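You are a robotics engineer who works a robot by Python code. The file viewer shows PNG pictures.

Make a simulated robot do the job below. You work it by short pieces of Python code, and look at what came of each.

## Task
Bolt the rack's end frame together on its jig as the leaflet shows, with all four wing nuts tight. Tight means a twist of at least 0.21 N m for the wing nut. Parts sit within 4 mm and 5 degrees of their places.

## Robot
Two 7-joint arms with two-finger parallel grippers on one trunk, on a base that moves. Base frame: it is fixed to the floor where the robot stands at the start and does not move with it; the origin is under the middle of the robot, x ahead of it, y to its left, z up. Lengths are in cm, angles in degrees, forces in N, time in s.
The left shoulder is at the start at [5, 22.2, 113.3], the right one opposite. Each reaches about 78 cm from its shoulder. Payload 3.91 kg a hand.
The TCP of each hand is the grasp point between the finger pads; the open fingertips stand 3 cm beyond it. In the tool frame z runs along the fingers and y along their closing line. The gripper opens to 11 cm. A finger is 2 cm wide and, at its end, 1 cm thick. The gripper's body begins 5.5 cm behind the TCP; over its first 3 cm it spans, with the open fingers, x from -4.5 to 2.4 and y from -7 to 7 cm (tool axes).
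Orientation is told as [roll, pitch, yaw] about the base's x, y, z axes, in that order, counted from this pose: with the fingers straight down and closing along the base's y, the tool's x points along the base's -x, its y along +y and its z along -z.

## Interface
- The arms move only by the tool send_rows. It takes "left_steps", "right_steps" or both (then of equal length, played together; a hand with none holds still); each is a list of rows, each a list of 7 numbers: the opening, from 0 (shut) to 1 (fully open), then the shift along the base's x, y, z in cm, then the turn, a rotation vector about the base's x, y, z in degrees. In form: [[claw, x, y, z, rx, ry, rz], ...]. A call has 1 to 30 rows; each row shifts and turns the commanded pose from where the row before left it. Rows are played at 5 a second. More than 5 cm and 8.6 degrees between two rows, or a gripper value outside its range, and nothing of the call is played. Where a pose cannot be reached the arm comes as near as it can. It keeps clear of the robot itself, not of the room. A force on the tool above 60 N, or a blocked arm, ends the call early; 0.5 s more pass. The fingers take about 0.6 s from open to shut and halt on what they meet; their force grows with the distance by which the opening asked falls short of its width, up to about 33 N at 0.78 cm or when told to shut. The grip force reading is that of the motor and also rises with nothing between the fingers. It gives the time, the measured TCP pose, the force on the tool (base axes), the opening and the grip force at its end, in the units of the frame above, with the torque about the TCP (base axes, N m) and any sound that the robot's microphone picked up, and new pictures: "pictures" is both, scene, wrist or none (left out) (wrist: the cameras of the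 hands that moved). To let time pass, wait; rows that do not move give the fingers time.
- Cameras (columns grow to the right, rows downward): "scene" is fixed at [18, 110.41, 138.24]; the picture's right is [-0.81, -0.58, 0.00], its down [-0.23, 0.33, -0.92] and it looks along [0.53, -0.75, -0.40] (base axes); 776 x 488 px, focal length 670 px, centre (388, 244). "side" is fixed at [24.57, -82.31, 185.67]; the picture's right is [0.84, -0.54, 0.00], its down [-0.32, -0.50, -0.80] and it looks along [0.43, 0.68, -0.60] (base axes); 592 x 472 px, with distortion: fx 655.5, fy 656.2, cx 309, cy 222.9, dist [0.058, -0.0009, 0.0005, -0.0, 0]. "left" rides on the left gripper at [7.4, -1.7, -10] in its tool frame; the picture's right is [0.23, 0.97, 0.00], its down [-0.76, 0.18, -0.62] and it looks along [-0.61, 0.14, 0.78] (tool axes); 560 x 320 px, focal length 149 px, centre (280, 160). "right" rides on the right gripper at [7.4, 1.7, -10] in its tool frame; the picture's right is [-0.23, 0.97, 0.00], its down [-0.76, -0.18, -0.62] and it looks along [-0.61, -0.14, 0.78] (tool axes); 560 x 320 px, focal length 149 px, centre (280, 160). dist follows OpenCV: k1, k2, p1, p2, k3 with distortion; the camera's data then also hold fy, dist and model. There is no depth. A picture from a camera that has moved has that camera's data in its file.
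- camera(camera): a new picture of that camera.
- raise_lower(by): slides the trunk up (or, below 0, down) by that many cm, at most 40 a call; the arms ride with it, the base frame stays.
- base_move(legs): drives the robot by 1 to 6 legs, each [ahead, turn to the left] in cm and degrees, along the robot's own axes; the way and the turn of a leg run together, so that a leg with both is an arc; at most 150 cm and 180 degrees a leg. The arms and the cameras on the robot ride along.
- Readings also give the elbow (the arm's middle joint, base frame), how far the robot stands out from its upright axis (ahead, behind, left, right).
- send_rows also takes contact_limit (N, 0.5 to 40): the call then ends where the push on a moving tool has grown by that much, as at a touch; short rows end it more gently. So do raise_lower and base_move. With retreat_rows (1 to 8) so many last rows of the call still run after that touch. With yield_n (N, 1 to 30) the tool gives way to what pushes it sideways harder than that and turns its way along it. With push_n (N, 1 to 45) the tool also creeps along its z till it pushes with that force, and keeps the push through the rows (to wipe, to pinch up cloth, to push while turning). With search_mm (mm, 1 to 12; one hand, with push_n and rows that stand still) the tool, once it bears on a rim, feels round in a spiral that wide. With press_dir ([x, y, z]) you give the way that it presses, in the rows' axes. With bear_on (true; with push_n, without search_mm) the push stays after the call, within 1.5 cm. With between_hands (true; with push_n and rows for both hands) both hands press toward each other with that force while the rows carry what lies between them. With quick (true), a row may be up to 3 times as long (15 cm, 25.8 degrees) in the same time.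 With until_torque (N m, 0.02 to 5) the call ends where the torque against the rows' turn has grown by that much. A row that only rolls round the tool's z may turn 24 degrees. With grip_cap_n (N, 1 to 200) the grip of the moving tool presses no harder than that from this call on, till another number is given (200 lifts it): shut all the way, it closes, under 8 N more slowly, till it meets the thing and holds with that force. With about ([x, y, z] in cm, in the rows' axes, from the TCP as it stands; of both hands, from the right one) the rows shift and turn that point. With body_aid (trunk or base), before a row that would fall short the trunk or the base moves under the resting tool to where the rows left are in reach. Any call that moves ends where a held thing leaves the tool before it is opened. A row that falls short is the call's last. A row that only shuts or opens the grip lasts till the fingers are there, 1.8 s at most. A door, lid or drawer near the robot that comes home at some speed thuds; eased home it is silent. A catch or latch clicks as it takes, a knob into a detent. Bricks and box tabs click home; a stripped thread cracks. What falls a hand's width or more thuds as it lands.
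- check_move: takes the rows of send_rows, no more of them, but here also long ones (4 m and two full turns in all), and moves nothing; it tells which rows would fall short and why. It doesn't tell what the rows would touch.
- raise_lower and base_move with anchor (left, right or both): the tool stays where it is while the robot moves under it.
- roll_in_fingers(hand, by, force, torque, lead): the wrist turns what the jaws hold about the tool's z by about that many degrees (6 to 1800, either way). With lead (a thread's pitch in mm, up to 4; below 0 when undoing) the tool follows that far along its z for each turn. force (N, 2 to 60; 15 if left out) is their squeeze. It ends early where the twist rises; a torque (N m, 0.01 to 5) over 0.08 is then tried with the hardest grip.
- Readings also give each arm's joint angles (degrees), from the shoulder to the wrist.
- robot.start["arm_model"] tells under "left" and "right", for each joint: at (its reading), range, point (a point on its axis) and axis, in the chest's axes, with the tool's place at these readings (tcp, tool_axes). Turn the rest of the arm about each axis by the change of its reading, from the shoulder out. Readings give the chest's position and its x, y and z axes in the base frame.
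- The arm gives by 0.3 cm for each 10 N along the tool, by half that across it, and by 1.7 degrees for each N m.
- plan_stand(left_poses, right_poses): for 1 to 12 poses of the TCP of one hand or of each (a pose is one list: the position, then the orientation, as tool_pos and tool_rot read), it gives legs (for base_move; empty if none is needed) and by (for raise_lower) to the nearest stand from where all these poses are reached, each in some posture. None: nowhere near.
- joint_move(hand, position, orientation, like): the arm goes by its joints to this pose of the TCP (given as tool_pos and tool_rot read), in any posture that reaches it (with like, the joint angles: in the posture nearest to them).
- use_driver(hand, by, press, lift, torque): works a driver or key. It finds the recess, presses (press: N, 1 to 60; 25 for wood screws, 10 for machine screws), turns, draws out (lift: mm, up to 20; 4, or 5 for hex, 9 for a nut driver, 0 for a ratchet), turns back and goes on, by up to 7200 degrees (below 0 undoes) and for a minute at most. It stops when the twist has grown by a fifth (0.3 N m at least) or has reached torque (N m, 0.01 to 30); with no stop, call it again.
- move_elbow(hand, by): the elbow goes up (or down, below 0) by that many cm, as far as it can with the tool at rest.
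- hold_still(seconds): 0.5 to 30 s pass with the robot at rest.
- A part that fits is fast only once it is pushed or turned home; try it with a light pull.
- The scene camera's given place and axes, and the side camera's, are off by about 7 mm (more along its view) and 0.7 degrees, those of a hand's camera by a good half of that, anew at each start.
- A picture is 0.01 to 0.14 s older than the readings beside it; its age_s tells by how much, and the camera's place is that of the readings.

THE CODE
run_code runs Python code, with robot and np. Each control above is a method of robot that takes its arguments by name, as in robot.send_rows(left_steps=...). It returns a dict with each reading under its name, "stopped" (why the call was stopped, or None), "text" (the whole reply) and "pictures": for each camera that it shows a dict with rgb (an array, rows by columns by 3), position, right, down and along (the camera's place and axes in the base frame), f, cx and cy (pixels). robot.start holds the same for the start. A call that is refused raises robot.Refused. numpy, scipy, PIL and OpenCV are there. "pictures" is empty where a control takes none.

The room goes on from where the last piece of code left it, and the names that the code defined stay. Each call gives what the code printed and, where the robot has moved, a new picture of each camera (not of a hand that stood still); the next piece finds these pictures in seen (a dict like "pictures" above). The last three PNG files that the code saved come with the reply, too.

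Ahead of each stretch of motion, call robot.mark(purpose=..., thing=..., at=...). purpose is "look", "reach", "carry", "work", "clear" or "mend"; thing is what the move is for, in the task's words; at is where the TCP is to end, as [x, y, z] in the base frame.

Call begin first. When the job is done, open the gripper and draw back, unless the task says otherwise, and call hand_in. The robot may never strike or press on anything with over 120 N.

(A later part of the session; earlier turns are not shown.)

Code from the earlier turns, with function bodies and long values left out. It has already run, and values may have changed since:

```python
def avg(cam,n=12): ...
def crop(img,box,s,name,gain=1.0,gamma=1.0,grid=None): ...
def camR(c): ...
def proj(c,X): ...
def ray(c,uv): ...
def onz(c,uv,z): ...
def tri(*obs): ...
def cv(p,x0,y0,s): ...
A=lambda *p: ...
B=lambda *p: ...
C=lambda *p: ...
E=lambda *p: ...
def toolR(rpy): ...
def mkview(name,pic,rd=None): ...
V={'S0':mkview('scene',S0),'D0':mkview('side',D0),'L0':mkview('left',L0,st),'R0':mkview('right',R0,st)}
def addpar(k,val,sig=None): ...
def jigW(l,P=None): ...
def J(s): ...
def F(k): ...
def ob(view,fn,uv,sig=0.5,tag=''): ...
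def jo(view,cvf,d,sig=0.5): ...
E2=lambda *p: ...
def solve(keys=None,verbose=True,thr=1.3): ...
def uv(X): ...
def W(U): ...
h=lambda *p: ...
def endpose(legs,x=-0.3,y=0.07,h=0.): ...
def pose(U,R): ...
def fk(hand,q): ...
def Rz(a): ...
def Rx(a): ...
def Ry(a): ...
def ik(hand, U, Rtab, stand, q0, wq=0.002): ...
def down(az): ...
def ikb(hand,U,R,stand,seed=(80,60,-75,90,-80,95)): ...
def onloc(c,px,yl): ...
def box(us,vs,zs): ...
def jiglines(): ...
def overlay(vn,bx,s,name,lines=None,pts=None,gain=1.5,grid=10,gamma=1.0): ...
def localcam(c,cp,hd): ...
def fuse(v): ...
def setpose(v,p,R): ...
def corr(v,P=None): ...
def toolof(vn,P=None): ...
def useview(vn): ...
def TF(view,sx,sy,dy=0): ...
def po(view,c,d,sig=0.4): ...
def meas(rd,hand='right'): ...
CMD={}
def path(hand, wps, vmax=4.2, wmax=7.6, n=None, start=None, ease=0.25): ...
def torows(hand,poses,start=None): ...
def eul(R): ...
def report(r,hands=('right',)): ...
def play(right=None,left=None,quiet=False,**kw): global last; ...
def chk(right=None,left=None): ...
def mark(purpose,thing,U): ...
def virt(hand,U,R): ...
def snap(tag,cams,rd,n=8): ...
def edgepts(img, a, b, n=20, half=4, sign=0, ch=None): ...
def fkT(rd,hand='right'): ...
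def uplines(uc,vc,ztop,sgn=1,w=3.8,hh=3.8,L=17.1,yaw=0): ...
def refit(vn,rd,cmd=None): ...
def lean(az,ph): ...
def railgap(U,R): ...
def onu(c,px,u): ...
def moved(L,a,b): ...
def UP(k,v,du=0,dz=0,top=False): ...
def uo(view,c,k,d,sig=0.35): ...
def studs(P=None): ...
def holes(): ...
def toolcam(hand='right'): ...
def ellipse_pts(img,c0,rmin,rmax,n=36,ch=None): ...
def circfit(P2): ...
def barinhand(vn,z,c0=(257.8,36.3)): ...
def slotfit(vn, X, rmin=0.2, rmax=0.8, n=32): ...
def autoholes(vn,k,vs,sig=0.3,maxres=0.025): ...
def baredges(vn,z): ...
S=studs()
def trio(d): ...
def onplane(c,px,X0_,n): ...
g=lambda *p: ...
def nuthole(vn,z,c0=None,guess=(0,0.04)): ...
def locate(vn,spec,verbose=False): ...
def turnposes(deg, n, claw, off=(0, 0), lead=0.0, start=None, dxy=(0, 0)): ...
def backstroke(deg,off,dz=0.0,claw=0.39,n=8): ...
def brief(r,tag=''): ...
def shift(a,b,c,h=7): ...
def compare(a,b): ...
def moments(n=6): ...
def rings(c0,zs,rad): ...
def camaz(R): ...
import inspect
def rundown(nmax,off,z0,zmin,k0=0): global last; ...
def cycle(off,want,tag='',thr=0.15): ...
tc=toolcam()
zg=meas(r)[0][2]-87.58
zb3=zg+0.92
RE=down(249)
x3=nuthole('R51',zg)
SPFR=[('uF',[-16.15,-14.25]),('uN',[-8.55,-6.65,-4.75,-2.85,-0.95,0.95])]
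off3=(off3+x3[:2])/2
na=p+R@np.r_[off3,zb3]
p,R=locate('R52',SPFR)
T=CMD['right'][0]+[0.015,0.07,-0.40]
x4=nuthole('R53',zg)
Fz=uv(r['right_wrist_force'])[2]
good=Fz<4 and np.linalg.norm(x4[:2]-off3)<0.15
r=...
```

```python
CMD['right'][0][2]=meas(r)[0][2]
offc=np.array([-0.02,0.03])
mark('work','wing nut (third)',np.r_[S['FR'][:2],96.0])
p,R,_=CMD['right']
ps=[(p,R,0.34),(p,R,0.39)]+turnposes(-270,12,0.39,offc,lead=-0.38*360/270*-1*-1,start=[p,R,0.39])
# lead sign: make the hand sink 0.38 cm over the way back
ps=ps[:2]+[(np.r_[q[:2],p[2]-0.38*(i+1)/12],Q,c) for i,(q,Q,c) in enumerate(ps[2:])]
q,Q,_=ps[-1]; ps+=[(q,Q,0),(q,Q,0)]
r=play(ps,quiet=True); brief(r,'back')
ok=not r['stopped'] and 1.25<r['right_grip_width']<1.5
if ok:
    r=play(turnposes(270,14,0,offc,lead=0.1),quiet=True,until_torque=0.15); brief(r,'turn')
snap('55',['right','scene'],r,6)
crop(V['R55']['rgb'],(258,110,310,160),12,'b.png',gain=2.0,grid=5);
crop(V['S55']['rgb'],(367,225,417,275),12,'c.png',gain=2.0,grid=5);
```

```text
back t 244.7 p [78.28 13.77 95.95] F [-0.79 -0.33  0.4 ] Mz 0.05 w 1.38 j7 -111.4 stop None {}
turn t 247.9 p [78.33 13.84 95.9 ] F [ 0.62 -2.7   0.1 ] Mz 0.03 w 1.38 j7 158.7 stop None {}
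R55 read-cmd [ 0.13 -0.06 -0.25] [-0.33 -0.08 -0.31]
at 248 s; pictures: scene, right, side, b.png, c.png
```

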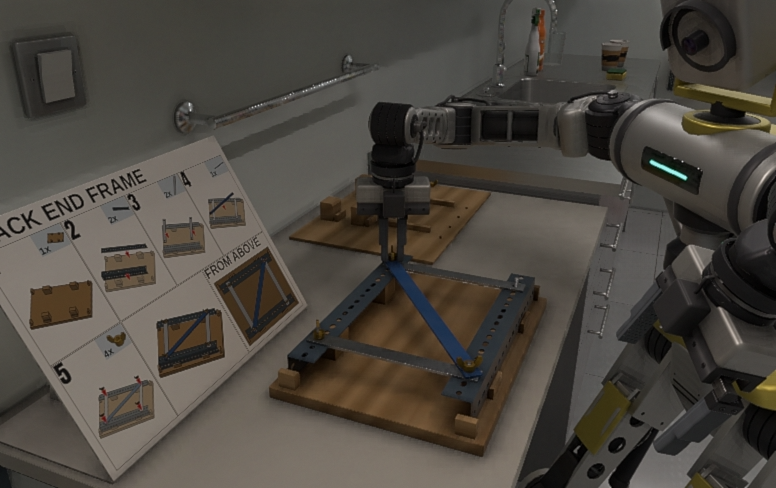

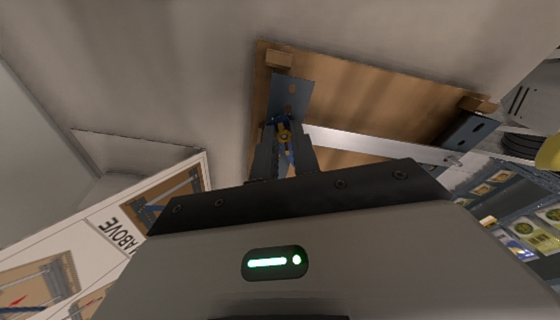

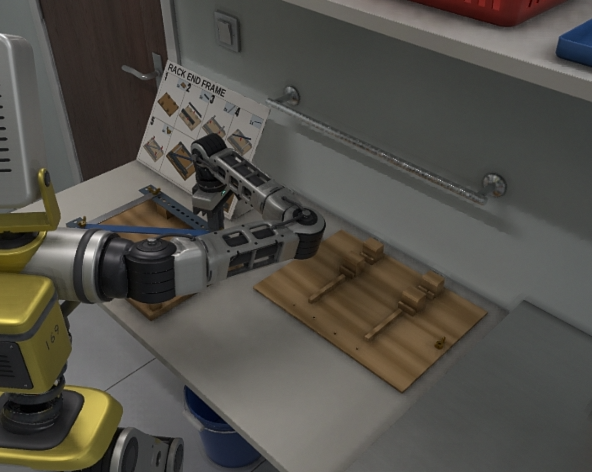

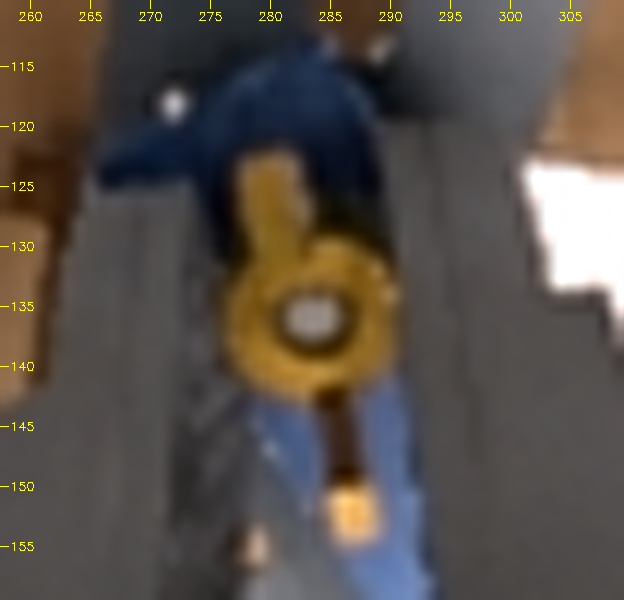

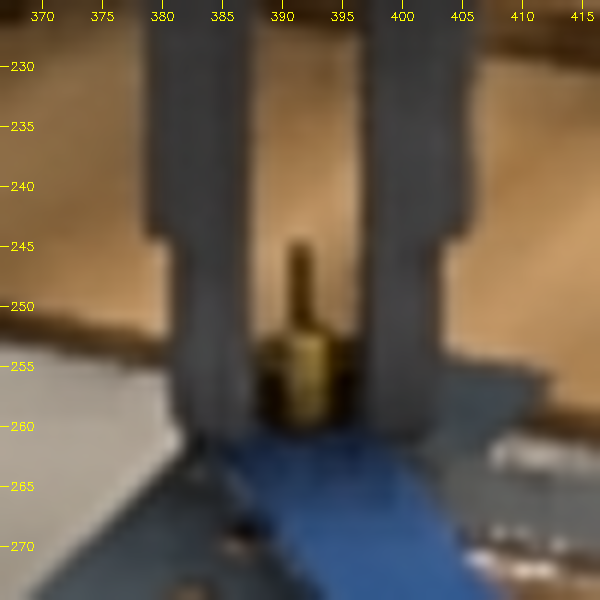

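```python
CMD['right'][0][2]=meas(r)[0][2]
ok=True;k=0
while ok and k<8:
    r,ok=cycle(offc,96.03,str(k)); k+=1
snap('56',['right','scene'],r,6)
crop(V['R56']['rgb'],(258,110,310,160),12,'b.png',gain=2.0,grid=5);
crop(V['S56']['rgb'],(367,225,417,275),12,'c.png',gain=2.0,grid=5);
```

```text
back0 t 251.0 p [78.28 13.86 95.97] F [ 0.56 -0.23  0.3 ] Mz 0.01 w 1.38 j7 -21.4 stop None {}
turn0 t 253.3 p [78.28 13.82 95.92] F [ 1.25 -3.05  3.2 ] Mz 0.03 w 1.38 j7 158.9 stop None {}
back1 t 256.5 p [78.25 13.85 95.98] F [-0.04 -0.2  -0.4 ] Mz 0.02 w 1.38 j7 -21.5 stop None {}
turn1 t 258.8 p [78.28 13.82 95.93] F [-0.21 -3.64  2.6 ] Mz 0.03 w 1.38 j7 158.6 stop None {}
back2 t 261.9 p [78.23 13.87 95.98] F [-0.11 -1.82  0.1 ] Mz 0.02 w 1.38 j7 -21.4 stop None {}
turn2 t 264.2 p [78.26 13.85 96.02] F [-2.46 -1.8  -0.6 ] Mz 0.05 w 1.38 j7 158.8 stop None {}
back3 t 267.5 p [78.26 13.82 95.86] F [-0.54 -1.01 -0.5 ] Mz 0.02 w 1.38 j7 -21.6 stop None {}
turn3 t 269.8 p [78.25 13.83 95.81] F [0.77 0.23 2.9 ] Mz 0.02 w 1.38 j7 158.3 stop None {}
back4 t 272.9 p [78.2  13.92 96.1 ] F [ 0.71 -0.47  0.8 ] Mz -0.02 w 1.38 j7 -21.3 stop None {}
turn4 t 275.1 p [78.24 13.87 96.05] F [-2.26  0.41  2.7 ] Mz 0.05 w 1.32 j7 158.2 stop None {}
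back5 t 278.9 p [78.39 13.84 96.01] F [-0.27 -1.17  0.2 ] Mz -0.01 w 1.31 j7 -21.4 stop None {}
turn5 t 279.8 p [78.38 13.85 96.01] F [-0.74  0.78  0.2 ] Mz -0.13 w 1.31 j7 -7.9 stop stopped in row 3 (right hand): the torque grew by the amount asked; the commanded pose is now the measured one {}
R56 read-cmd [-0.05  0.04 -0.03] [ 0.07  0.06 -0.03]
at 280 s; pictures: scene, right, side, b.png, c.png
```

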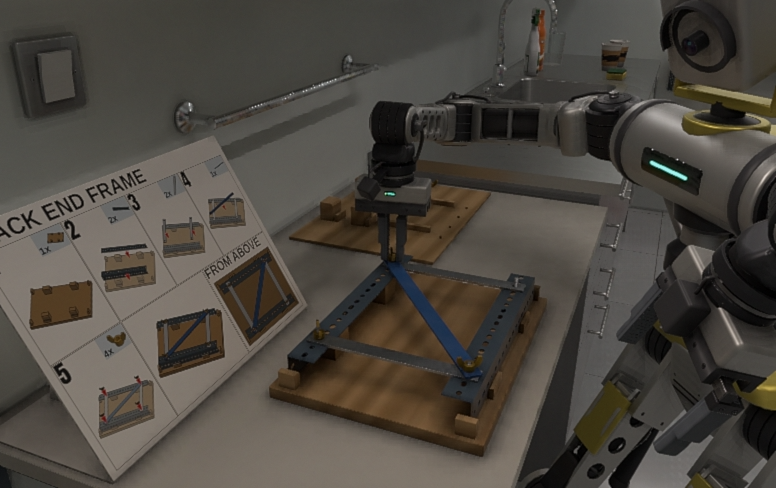

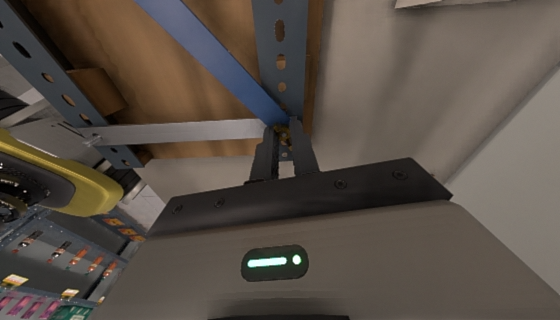

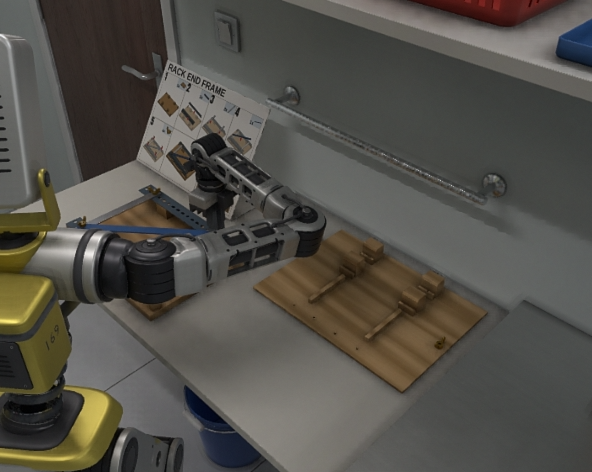

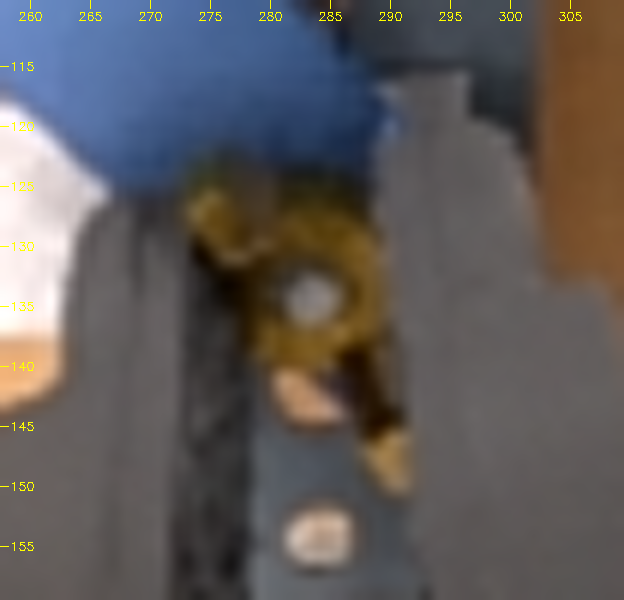

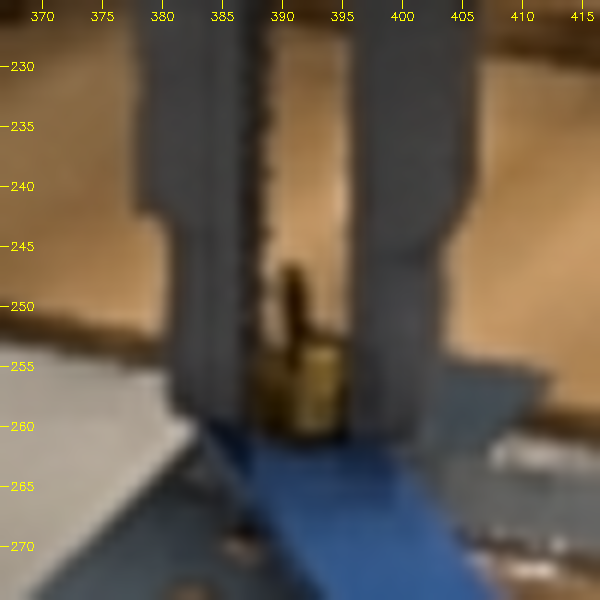

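```python
az0=camaz(CMD['right'][1])
r=play(turnposes(50,25,0,(-0.05,0.03),lead=0.0),quiet=True,until_torque=0.5); brief(r,'nip')
print('turned',az0-camaz(meas(r)[1]), r['right_moment'],camaz(meas(r)[1]))
snap('57',['right','scene'],r,6)
crop(V['R57']['rgb'],(258,110,310,160),12,'b.png',gain=2.0,grid=5);
compare('S56','S57')
st=(31,6.8,r['chest position'][2],37.5)
print(uv(r['chest position']))
st=tuple(uv(r['chest position']))+(37.5,)
q0=np.array(r['right_joint angles'])
for U,az in [((90.46,-40.57,90),178),((90.46,-40.57,90),168),((58.27,13.82,97.4),290),((58.27,13.82,95.5),290)]:
    s=ik('right',U,down(az),st,np.r_[q0[:6],-150]); print(U,az,s[0].round(0),round(s[1],3),s[2][3].round(1))
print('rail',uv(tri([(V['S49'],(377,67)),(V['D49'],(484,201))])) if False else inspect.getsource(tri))
```

```text
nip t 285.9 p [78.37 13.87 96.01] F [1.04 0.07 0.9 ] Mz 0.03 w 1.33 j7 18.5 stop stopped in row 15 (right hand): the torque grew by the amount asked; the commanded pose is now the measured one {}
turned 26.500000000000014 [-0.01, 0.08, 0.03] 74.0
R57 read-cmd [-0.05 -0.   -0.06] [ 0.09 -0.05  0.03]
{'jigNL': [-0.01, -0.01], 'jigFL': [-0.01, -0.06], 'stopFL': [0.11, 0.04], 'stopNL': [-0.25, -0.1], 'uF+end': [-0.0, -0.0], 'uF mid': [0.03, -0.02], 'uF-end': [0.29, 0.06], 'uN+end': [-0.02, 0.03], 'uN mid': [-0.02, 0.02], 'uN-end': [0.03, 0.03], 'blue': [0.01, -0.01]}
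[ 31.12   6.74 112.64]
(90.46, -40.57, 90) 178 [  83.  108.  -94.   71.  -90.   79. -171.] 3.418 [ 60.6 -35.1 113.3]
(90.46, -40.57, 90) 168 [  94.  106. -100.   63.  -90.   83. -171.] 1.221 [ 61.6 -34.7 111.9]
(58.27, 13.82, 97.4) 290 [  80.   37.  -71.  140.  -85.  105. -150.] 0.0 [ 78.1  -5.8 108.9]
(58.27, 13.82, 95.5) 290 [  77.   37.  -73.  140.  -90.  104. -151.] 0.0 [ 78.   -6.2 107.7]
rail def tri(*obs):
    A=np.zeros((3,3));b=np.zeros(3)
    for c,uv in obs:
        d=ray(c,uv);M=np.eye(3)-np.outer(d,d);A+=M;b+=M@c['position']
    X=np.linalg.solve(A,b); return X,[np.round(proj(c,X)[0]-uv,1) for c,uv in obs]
at 286 s; pictures: scene, right, side, b.png
```

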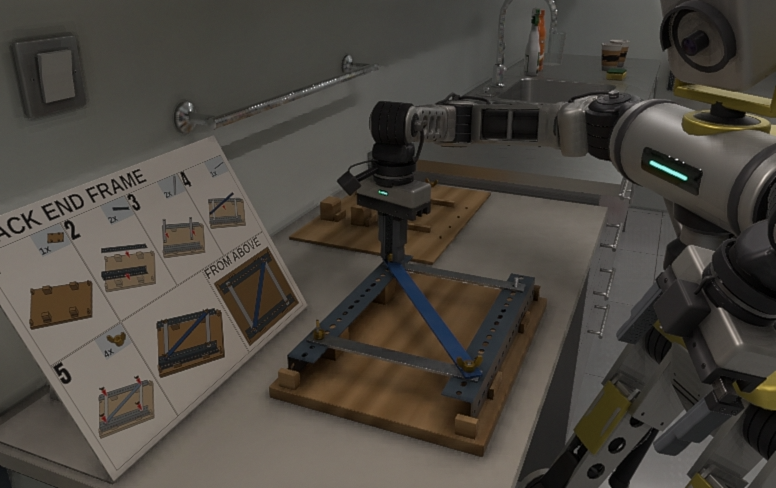

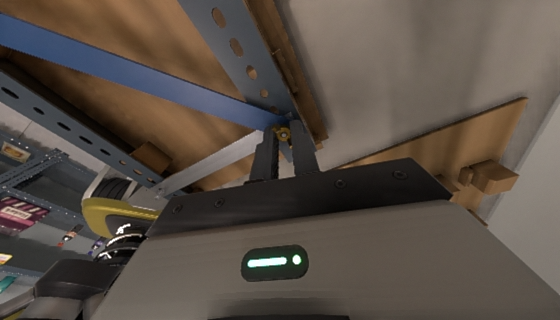

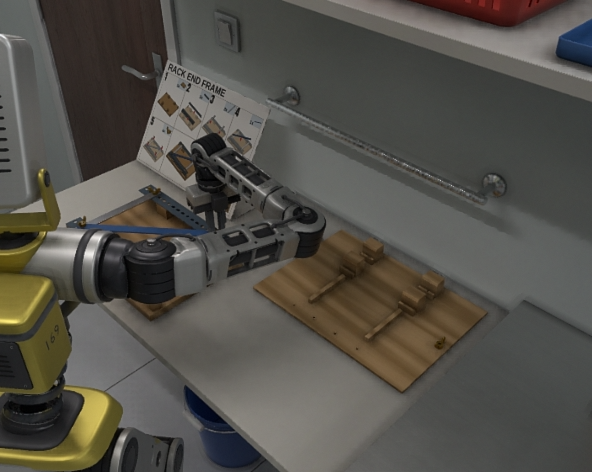

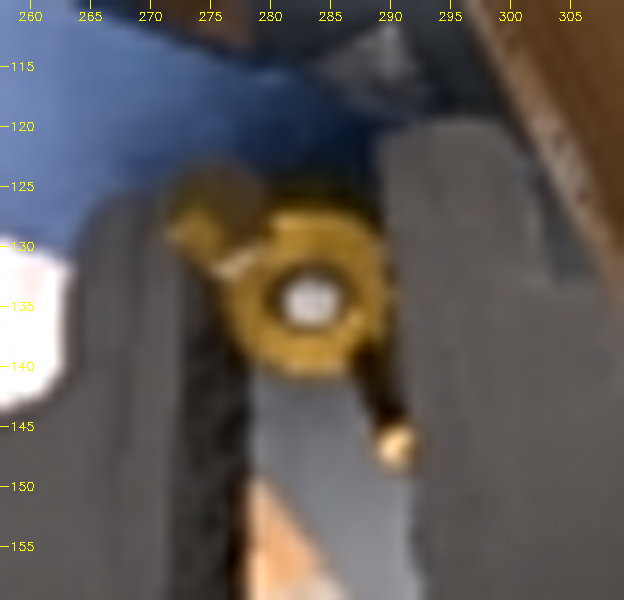

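```python
X,e=tri((corr(V['S49']),(377,67)),(corr(V['D49']),(484,201))); print('rail end',uv(X),e)
p,R,_=CMD['right']
N4=np.array([90.46,-40.57,90.22]); R4=down(88)
rel=[(p,R,0.25),(p,R,0.3)]
a0=camaz(R)
wps=[(p+[0,0,2.8],down(a0),0.3),(np.array([80,5,100.5]),down(a0+3),0.34),(np.array([87,-25,99.5]),down(84),0.4),(np.array([90.2,-39,95.8]),down(88),0.42),(N4+[0,0,2.65],R4,0.42)]
ps=path('right',wps,start=[p,R,0.3],n=20)
chk(ps)
mark('clear','wing nut (third)',p+[0,0,2.8])
r=play(rel,quiet=True); brief(r,'rel')
mark('reach','wing nut (fourth)',N4)
r=play(ps,quiet=True); brief(r,'pre')
snap('58',['right','scene','side'],r,8)
compare('S49','S58')
crop(V['R58']['rgb'],(240,90,330,160),12,'b.png',gain=1.8,grid=5);
crop(V['S58']['rgb'],(280,230,560,420),5,'a.png',gain=1.8);
```

```text
rail end [103.48 -37.75 114.24] [array([-0.5, -0.7]), array([-0.4,  0.9])]
20 every row is in reach
rel t 286.7 p [78.37 13.87 96.01] F [-0.54  0.33 -0.1 ] Mz -0.01 w 3.33 j7 18.5 stop None {}
pre t 291.3 p [ 90.29 -40.57  92.91] F [-0.73 -0.04  0.5 ] Mz 0.01 w 4.6 j7 -96.4 stop None {}
R58 read-cmd [-0.13  0.02 -0.04] [ 0.1   0.12 -0.18]
{'jigNL': [-0.01, 0.12], 'jigFL': [0.06, -0.02], 'stopFL': [0.01, -0.04], 'stopNL': [-0.08, 0.05], 'uF+end': [-0.06, 0.13], 'uF mid': [-0.06, 0.15], 'uF-end': [0.2, 0.11], 'uN+end': [0.12, 0.11], 'uN mid': [-0.02, 0.04], 'uN-end': [-0.15, -0.03], 'blue': [0.12, 0.02]}
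at 291 s; pictures: scene, right, side, b.png, a.png
```

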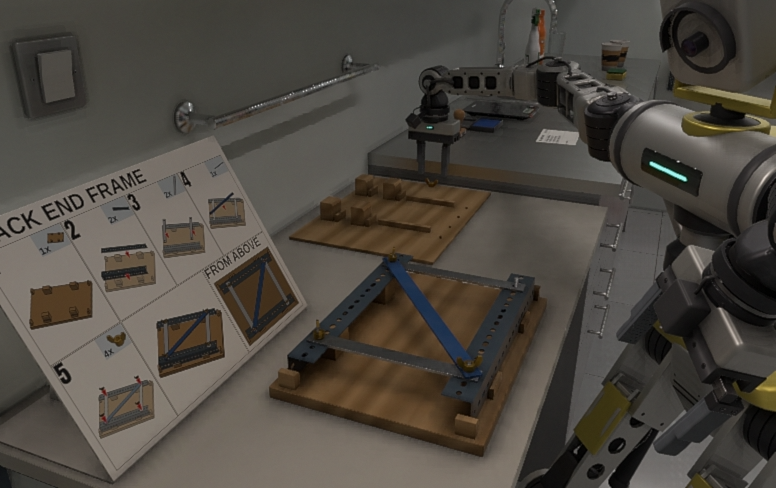

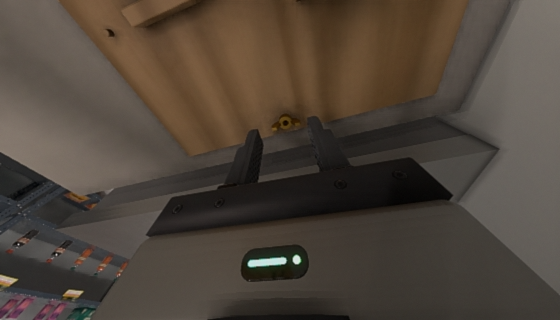

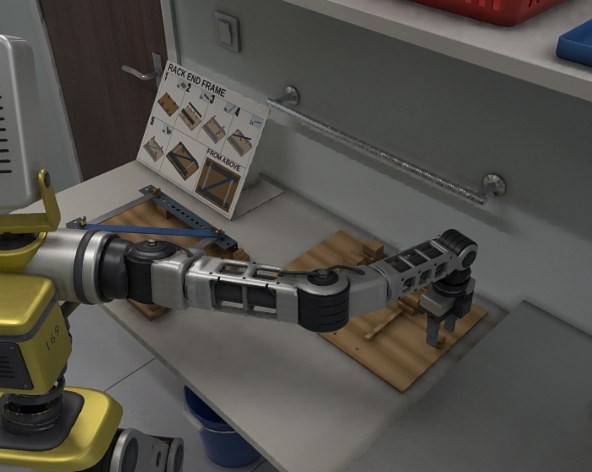

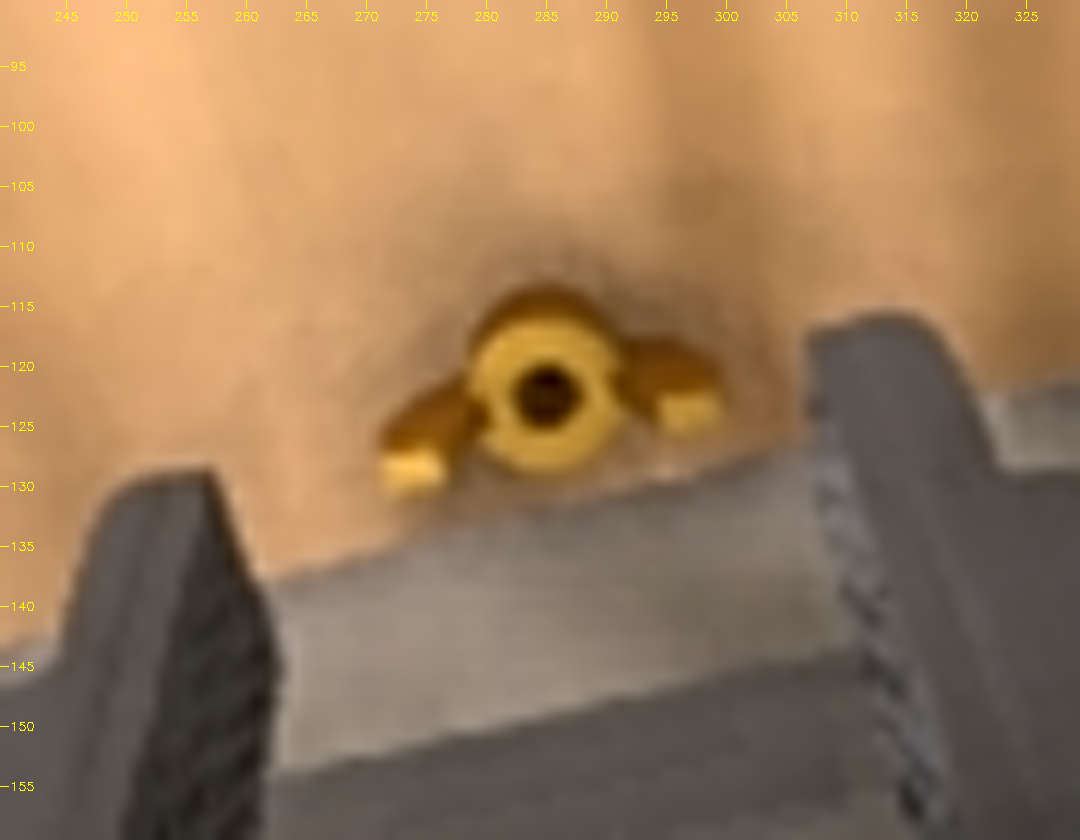

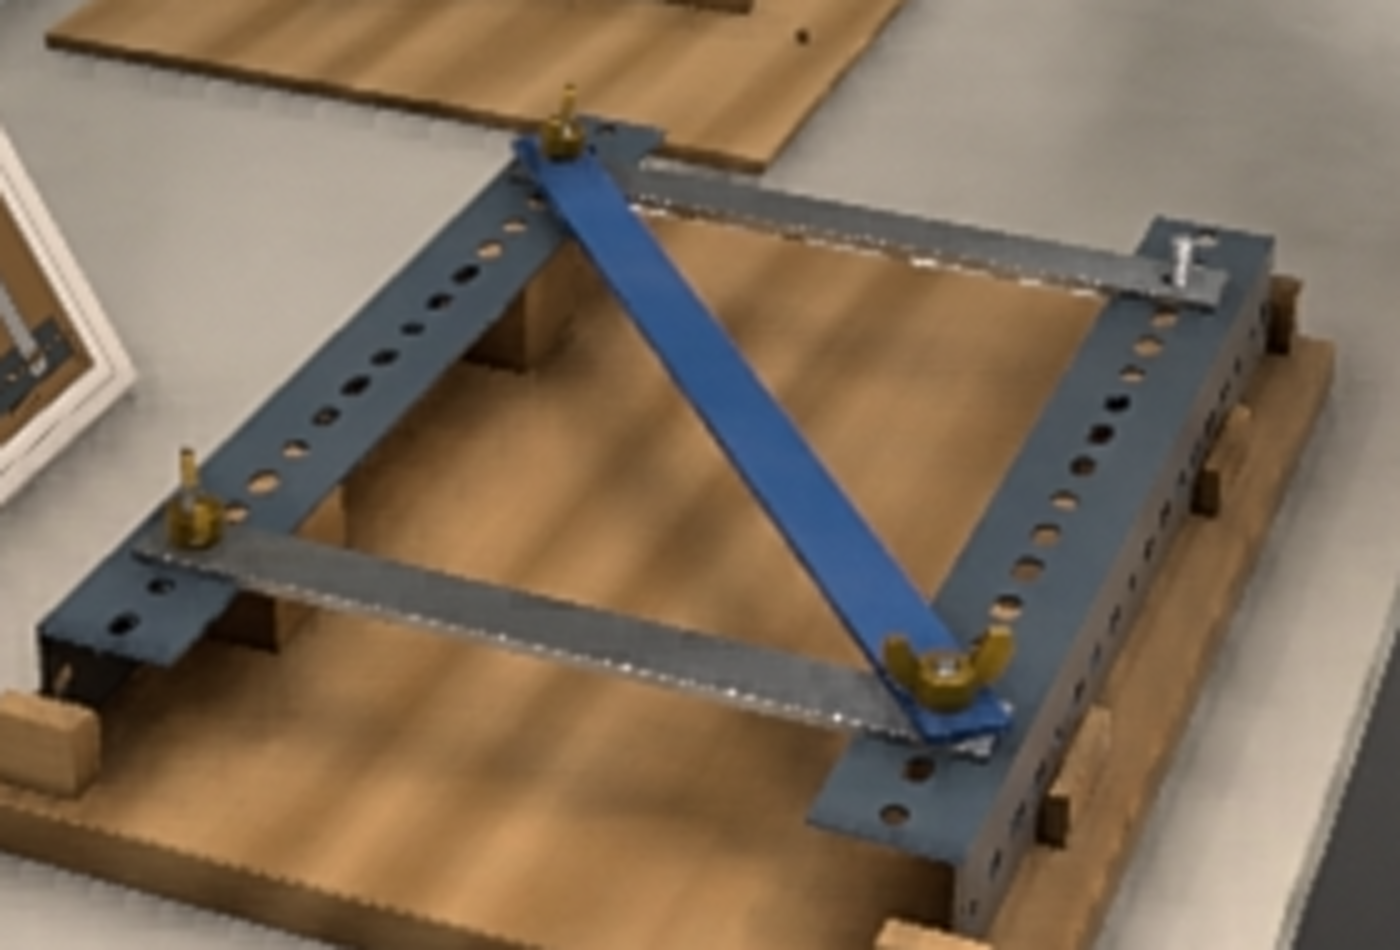

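```python
zz=meas(r)[0][2]-87.56
x=nuthole('R58',zz)
a=onz(tc,(273.8,128.6),zz-0.8); b=onz(tc,(296.7,123.7),zz-0.8)
ang=np.degrees(np.arctan2(b[0]-a[0],b[1]-a[1])); print(a,b,ang)
assert abs(ang)<3 and np.linalg.norm(x[:2])<0.5
G=CMD['right'][0]+R4@np.array([x[0],x[1]-0.04,0]); G[2]=90.15
mark('reach','wing nut (fourth)',G)
ps=path('right',[(G,R4,0.40)],vmax=1.0,n=4)+[(G,R4,0.33),(G,R4,0.26),(G,R4,0.18),(G,R4,0.0)]
r=play(ps,quiet=True); brief(r,'grasp'); print(r['right_grip_force'])
snap('59',['right','scene'],r,8)
zg=meas(r)[0][2]-87.56
x2=nuthole('R59',zg)
crop(V['R59']['rgb'],(258,110,310,160),12,'a.png',gain=1.8,grid=5);
crop(V['S59']['rgb'],(405,155,465,205),12,'b.png',gain=2.0,grid=5);
```

```text
R58 nut hole in tool [-0.238, 0.23, 0.315] 0.009 [285.06 122.61]
[-0.26 -1.06  4.55] [-0.28  1.47  4.55] -0.38418422462938256
grasp t 293.5 p [ 90.54 -40.81  90.14] F [ 0.1  -0.02 -0.5 ] Mz 0.01 w 3.03 j7 -98.1 stop None {}
30.8
R59 read-cmd [-0.02  0.03 -0.03] [0.09 0.18 0.27]
R59 nut hole in tool [-0.005, 0.001, 0.321] 0.007 [283.11 133.4 ]
at 294 s; pictures: scene, right, side, a.png, b.png
```

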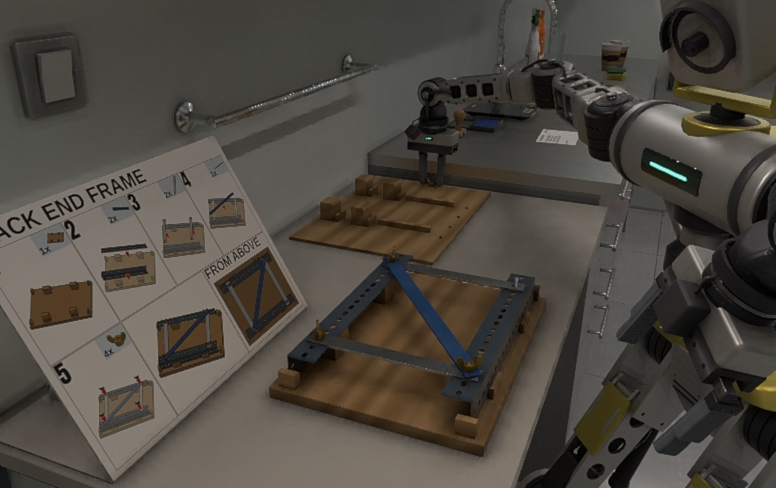

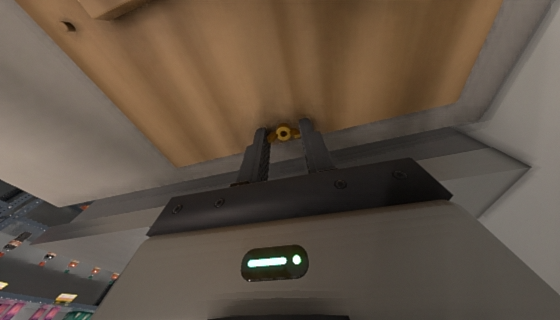

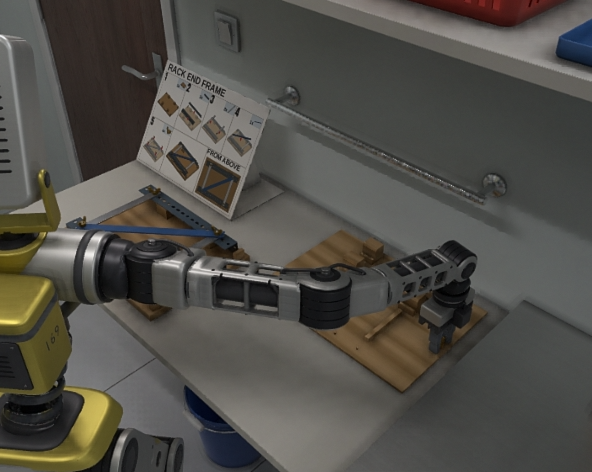

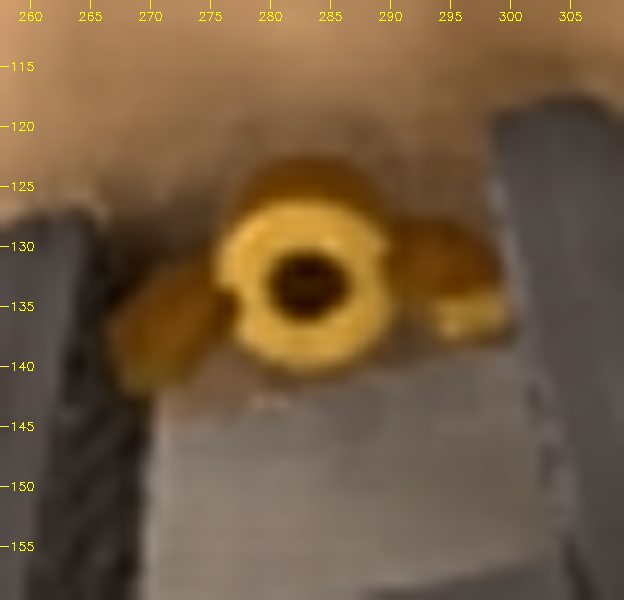

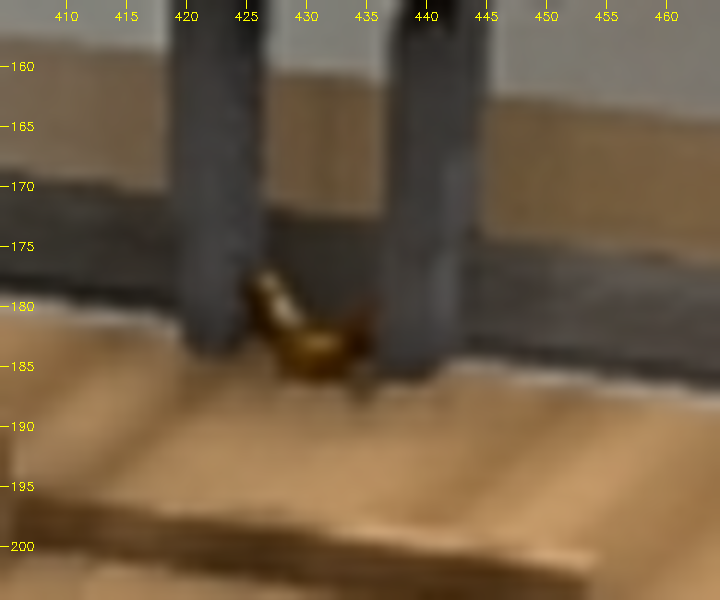

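```python
off4=x2[:2].copy(); zb4=zg+0.92
p0,R0_,_=CMD['right']
RE=down(292); HN=np.r_[S['NR'][:2],94.15+zb4]-RE@np.r_[off4,0]
wps=[(p0+[0,0,2.6],R0_,0),(np.array([87.5,-33,98]),down(115),0),(np.array([77,-6,101]),down(190),0),(np.array([64,11.5,100.3]),down(266),0),(HN+[0,0,1.2],RE,0),(HN,RE,0)]
ps=path('right',wps,wmax=8.2,n=30)
rows=np.array(torows('right',ps)); print(np.linalg.norm(rows[:,1:4],axis=1).max(),np.linalg.norm(rows[:,4:],axis=1).max())
sub=ps[1::2]
low=[HN-[0,0,2.2],RE,0]
chk(sub+[tuple(low)]+turnposes(315,12,0,off4,start=low))
q=np.array(r['right_joint angles'])
for U,R_,c in ps[::3]+[ps[-1]]:
    s=ik('right',U,R_,st,q); q=s[0]; print(U.round(1),q.round(0),round(s[1],3))
```

```text
3.5138333761275296 8.20001037654987
28 every row is in reach
[ 90.6 -40.8  90.7] [ 74. 103. -88.  56. -79.  81. -98.] 0.0
[ 89.9 -38.9  95.6] [  74.  107.  -78.   64.  -84.   89. -103.] 0.0
[ 86.5 -30.3  98.6] [  75.  113.  -73.   90.  -84.   93. -108.] 0.0
[ 83.2 -21.  100. ] [  77.  112.  -69.  108.  -83.   97. -113.] 0.0
[ 79.7 -11.7 100.8] [  79.  104.  -66.  122.  -81.  100. -116.] 0.0
[ 75.9  -4.  101. ] [  80.   92.  -64.  130.  -79.  103. -120.] 0.0
[ 72.    2.7 100.9] [  82.   77.  -64.  134.  -78.  104. -126.] 0.0
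[ 67.7   8.3 100.6] [  83.   61.  -66.  135.  -79.  105. -133.] 0.0
[ 62.9  12.1 100.2] [  84.   47.  -67.  137.  -79.  105. -143.] 0.0
[58.3 13.8 99. ] [  83.   37.  -70.  139.  -81.  105. -151.] 0.0
[58.3 13.8 97.6] [  82.   37.  -72.  139.  -84.  104. -153.] 0.0
at 294 s; pictures: scene, side
```

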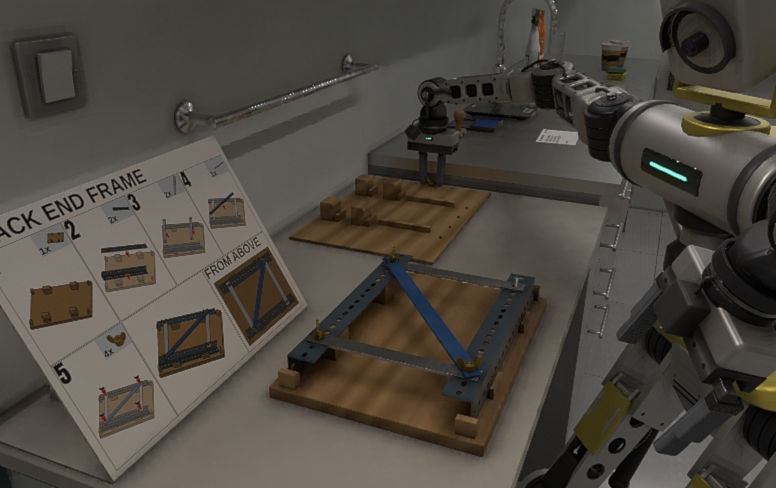

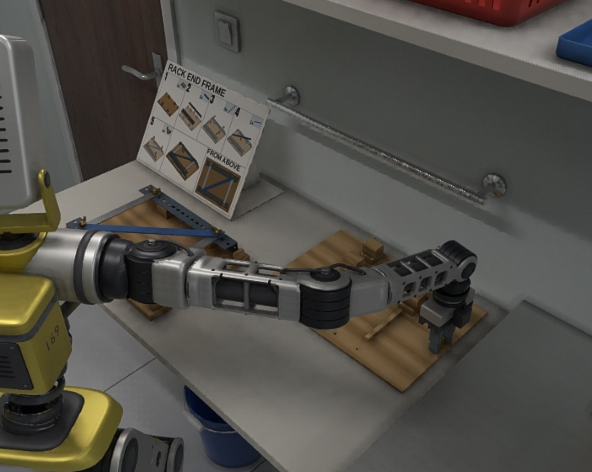

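```python
ps=path('right',wps,wmax=8.2,n=30)
mark('carry','wing nut (fourth)',HN)
r=play(ps,quiet=True); brief(r,'hover'); print(r['right_joint angles'])
snap('60',['right','scene'],r,8)
x3=nuthole('R60',zg)
overlay('R60',(0,0,400,200),3,'a.png',pts=holes(),gain=1.8);
overlay('R60',(250,78,320,160),11,'b.png',pts=holes(),lines=rings(S['NR'],[92.23,93.58],0.3),gain=1.8,grid=5);
crop(V['S60']['rgb'],(491,250,541,300),12,'c.png',gain=2.0,grid=5);
```

```text
hover t 299.8 p [58.19 13.73 97.68] F [-0.06  0.63 -0.4 ] Mz -0.04 w 3.03 j7 -152.9 stop None {}
[85.7, 38.2, -77.0, 139.7, -84.2, 99.3, -152.9]
R60 read-cmd [-0.06 -0.13 -0.06] [-0.09 -0.04  0.03]
R60 nut hole in tool [-0.031, 0.015, 0.291] 0.008 [283.31 133.61]
at 300 s; pictures: scene, right, side, a.png, b.png, c.png
```

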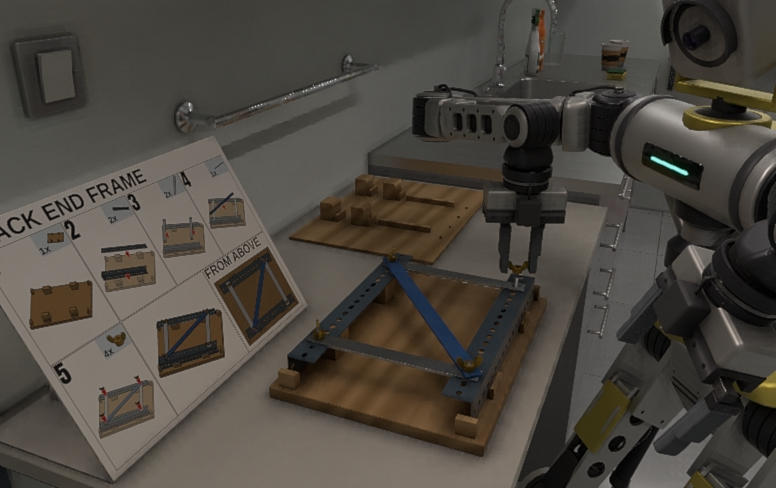

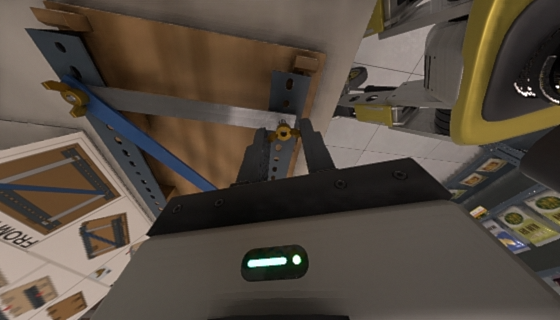

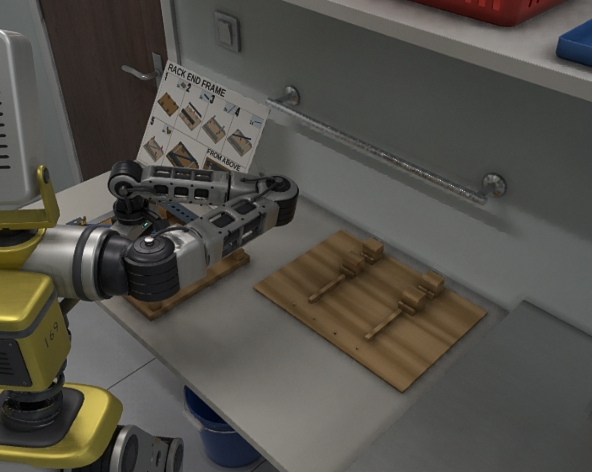

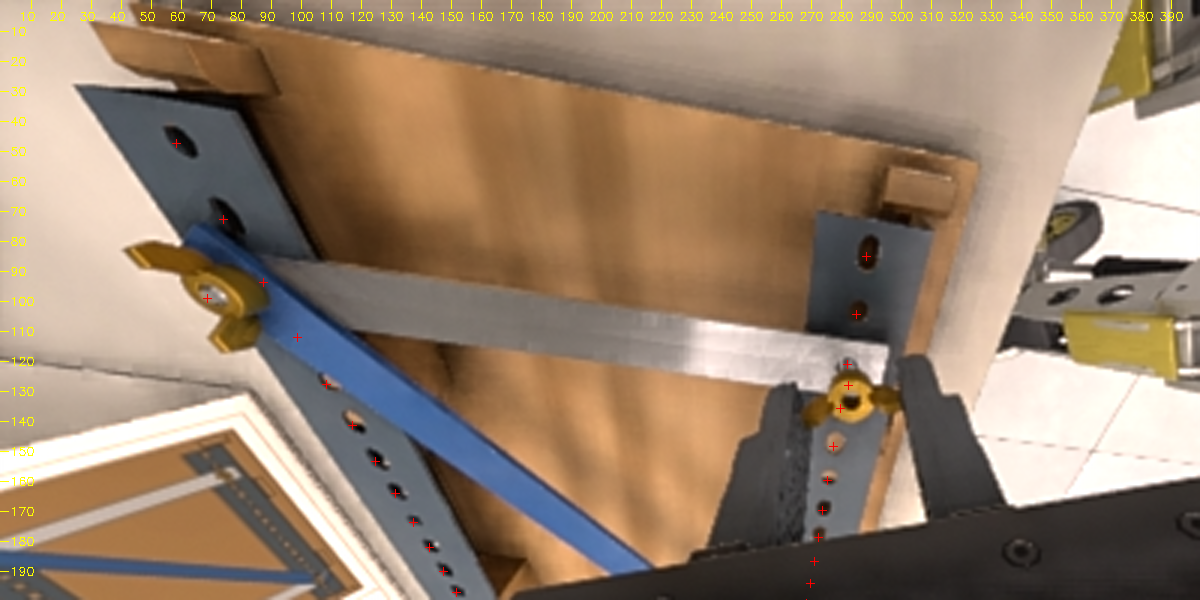

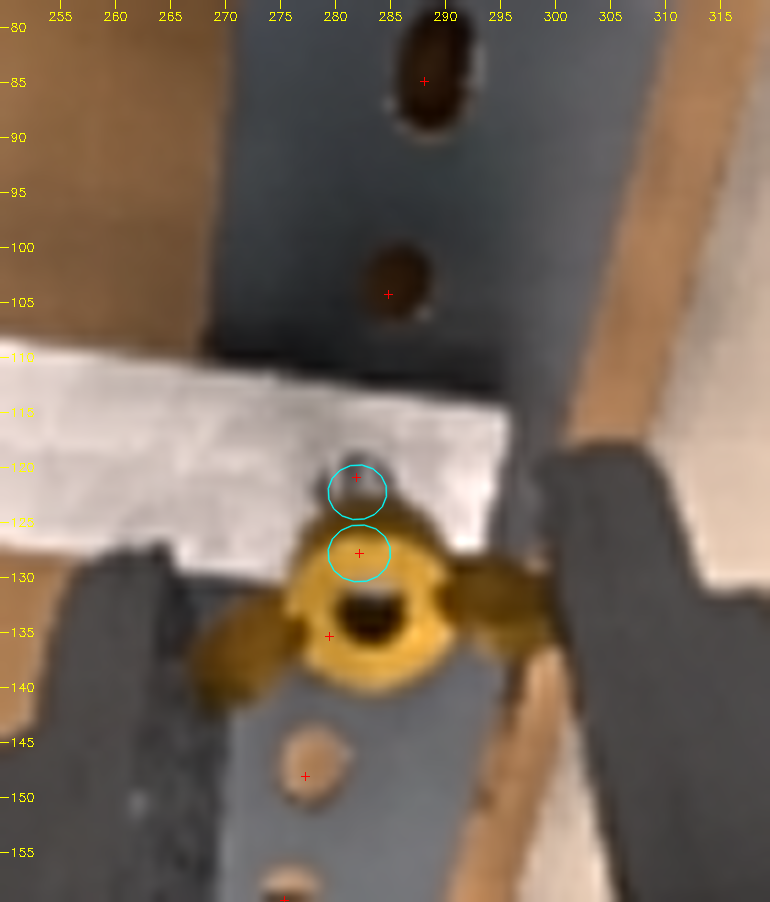

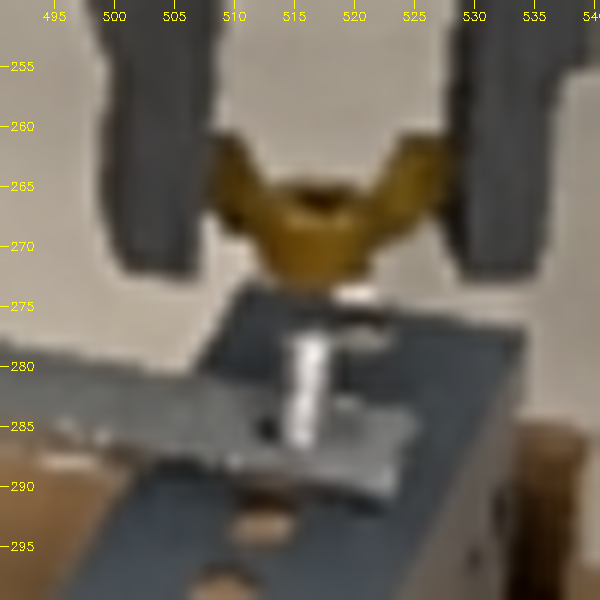

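```python
SPNR=[('uN',[-16.15,-14.25,-8.55,-4.75]),('uF',[-16.15,-6.65,-4.75,-2.85])]
p,R=locate('R60',SPNR,verbose=True)
print(p,camaz(R),R[:,2])
for o in (off4,x3[:2]):
    print('nut axis',p+R@np.r_[o,zb4],'stud',S['NR'])
print(meas(r)[0],CMD['right'][0])
overlay('R60',(250,72,320,160),11,'b.png',pts=holes(),lines=rings(S['NR'],[92.23,93.58],0.3),gain=1.8,grid=5);
```

```text
R60 uN -16.15 [-0.07 -0.11] 0.31 0.2 0.008 True
R60 uN -14.25 [-0.05 -0.12] 0.33 0.02 0.012 True
R60 uN -8.55 [-0.06 -0.21] 0.35 0.12 0.011 True
R60 uF -16.15 [-0.16 -0.05] 0.33 0.04 0.007 True
R60 uF -6.65 [-0.13 -0.14] 0.35 0.16 0.015 True
R60 uF -4.75 [-0.1  -0.12] 0.33 0.19 0.01 True
R60 uF -2.85 [-0.1  -0.06] 0.31 0.21 0.017 True
rms 0.26381930204814436

R60 slots used 7 ['rms 0.26381930204814436']
[58.29 13.77 97.67] -68.0222632056481 [ 0. -0. -1.]
nut axis [58.29 13.77 94.17] stud [58.27 13.82 93.58]
nut axis [58.26 13.79 94.17] stud [58.27 13.82 93.58]
[58.19 13.73 97.68] [58.28 13.82 97.65]
at 300 s; pictures: b.png
```

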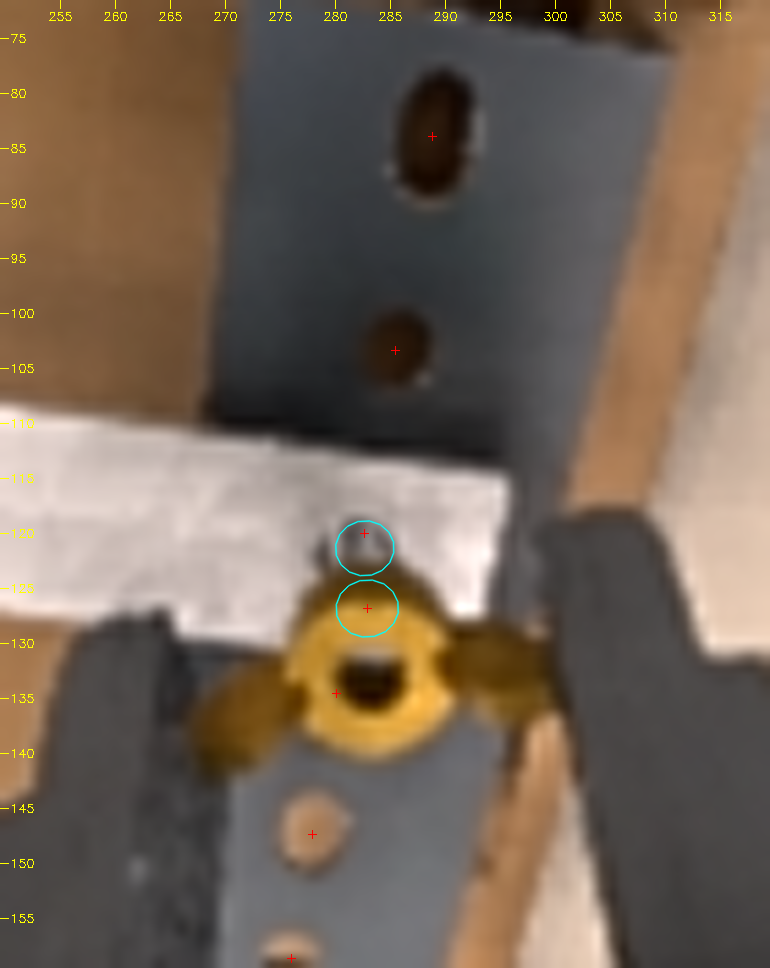

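```python
na=p+R@np.r_[off4,zb4]
T=CMD['right'][0]+np.r_[(S['NR']-na)[:2],-0.48]
mark('carry','wing nut (fourth)',T-[0,0,0.5])
r=play(path('right',[(T,RE,0)],n=2),quiet=True); brief(r,'tip')
snap('61',['right','scene'],r,8)
p,R=locate('R61',SPNR); na=p+R@np.r_[off4,zb4]
e=(S['NR']-na)[:2]; print('nut axis',na,'err',e)
good=np.linalg.norm(e)<0.16
if good:
    e=e*0.8; c=CMD['right'][0]
    rows=([(c+np.r_[e,-0.05],RE,0)] if np.linalg.norm(e)>0.05 else [])+[(c+np.r_[e,-0.5],RE,0)]
    r=play(rows,quiet=True); brief(r,'on')
    snap('62',['right'],r,6); x4=nuthole('R62',zg)
    good=uv(r['right_wrist_force'])[2]<4 and np.linalg.norm(x4[:2]-off4)<0.15
print('good',good)
if good:
    mark('work','wing nut (fourth)',CMD['right'][0]-[0,0,0.5])
    r=play(turnposes(312,18,0,off4,0.0),quiet=True,push_n=4,until_torque=0.15); brief(r,'turn1'); print(r['right_joint angles'])
snap('63',['right','scene'],r,6)
crop(V['R63']['rgb'],(258,110,310,160),12,'b.png',gain=2.0,grid=5);
crop(V['S63']['rgb'],(491,250,541,300),12,'c.png',gain=2.0,grid=5);
```

```text
tip t 300.6 p [58.23 13.84 97.43] F [-0.69  0.57  0.1 ] Mz 0.03 w 3.03 j7 -152.8 stop None {}
R61 read-cmd [-0.03 -0.09  0.17] [-0.02  0.02 -0.13]
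R61 slots used 7 ['rms 0.2467361424380085']
nut axis [58.29 13.85 93.79] err [-0.02 -0.02]
on t 301.0 p [58.22 13.93 96.76] F [-0.54  1.25  1.9 ] Mz 0.0 w 3.03 j7 -153.0 stop None {}
R62 read-cmd [-0.02 -0.02  0.09] [ 0.18 -0.03 -0.07]
R62 nut hole in tool [-0.005, 0.018, 0.309] 0.003 [283.28 133.37]
good True
turn1 t 305.0 p [58.02 13.93 95.89] F [-3.39  0.87  1.8 ] Mz 0.01 w 3.03 j7 158.7 stop None {}
[82.9, 38.4, -78.9, 140.1, -88.5, 98.4, 158.7]
R63 read-cmd [-0.22 -0.03 -0.85] [0.15 0.1  0.14]
at 305 s; pictures: scene, right, side, b.png, c.png
```

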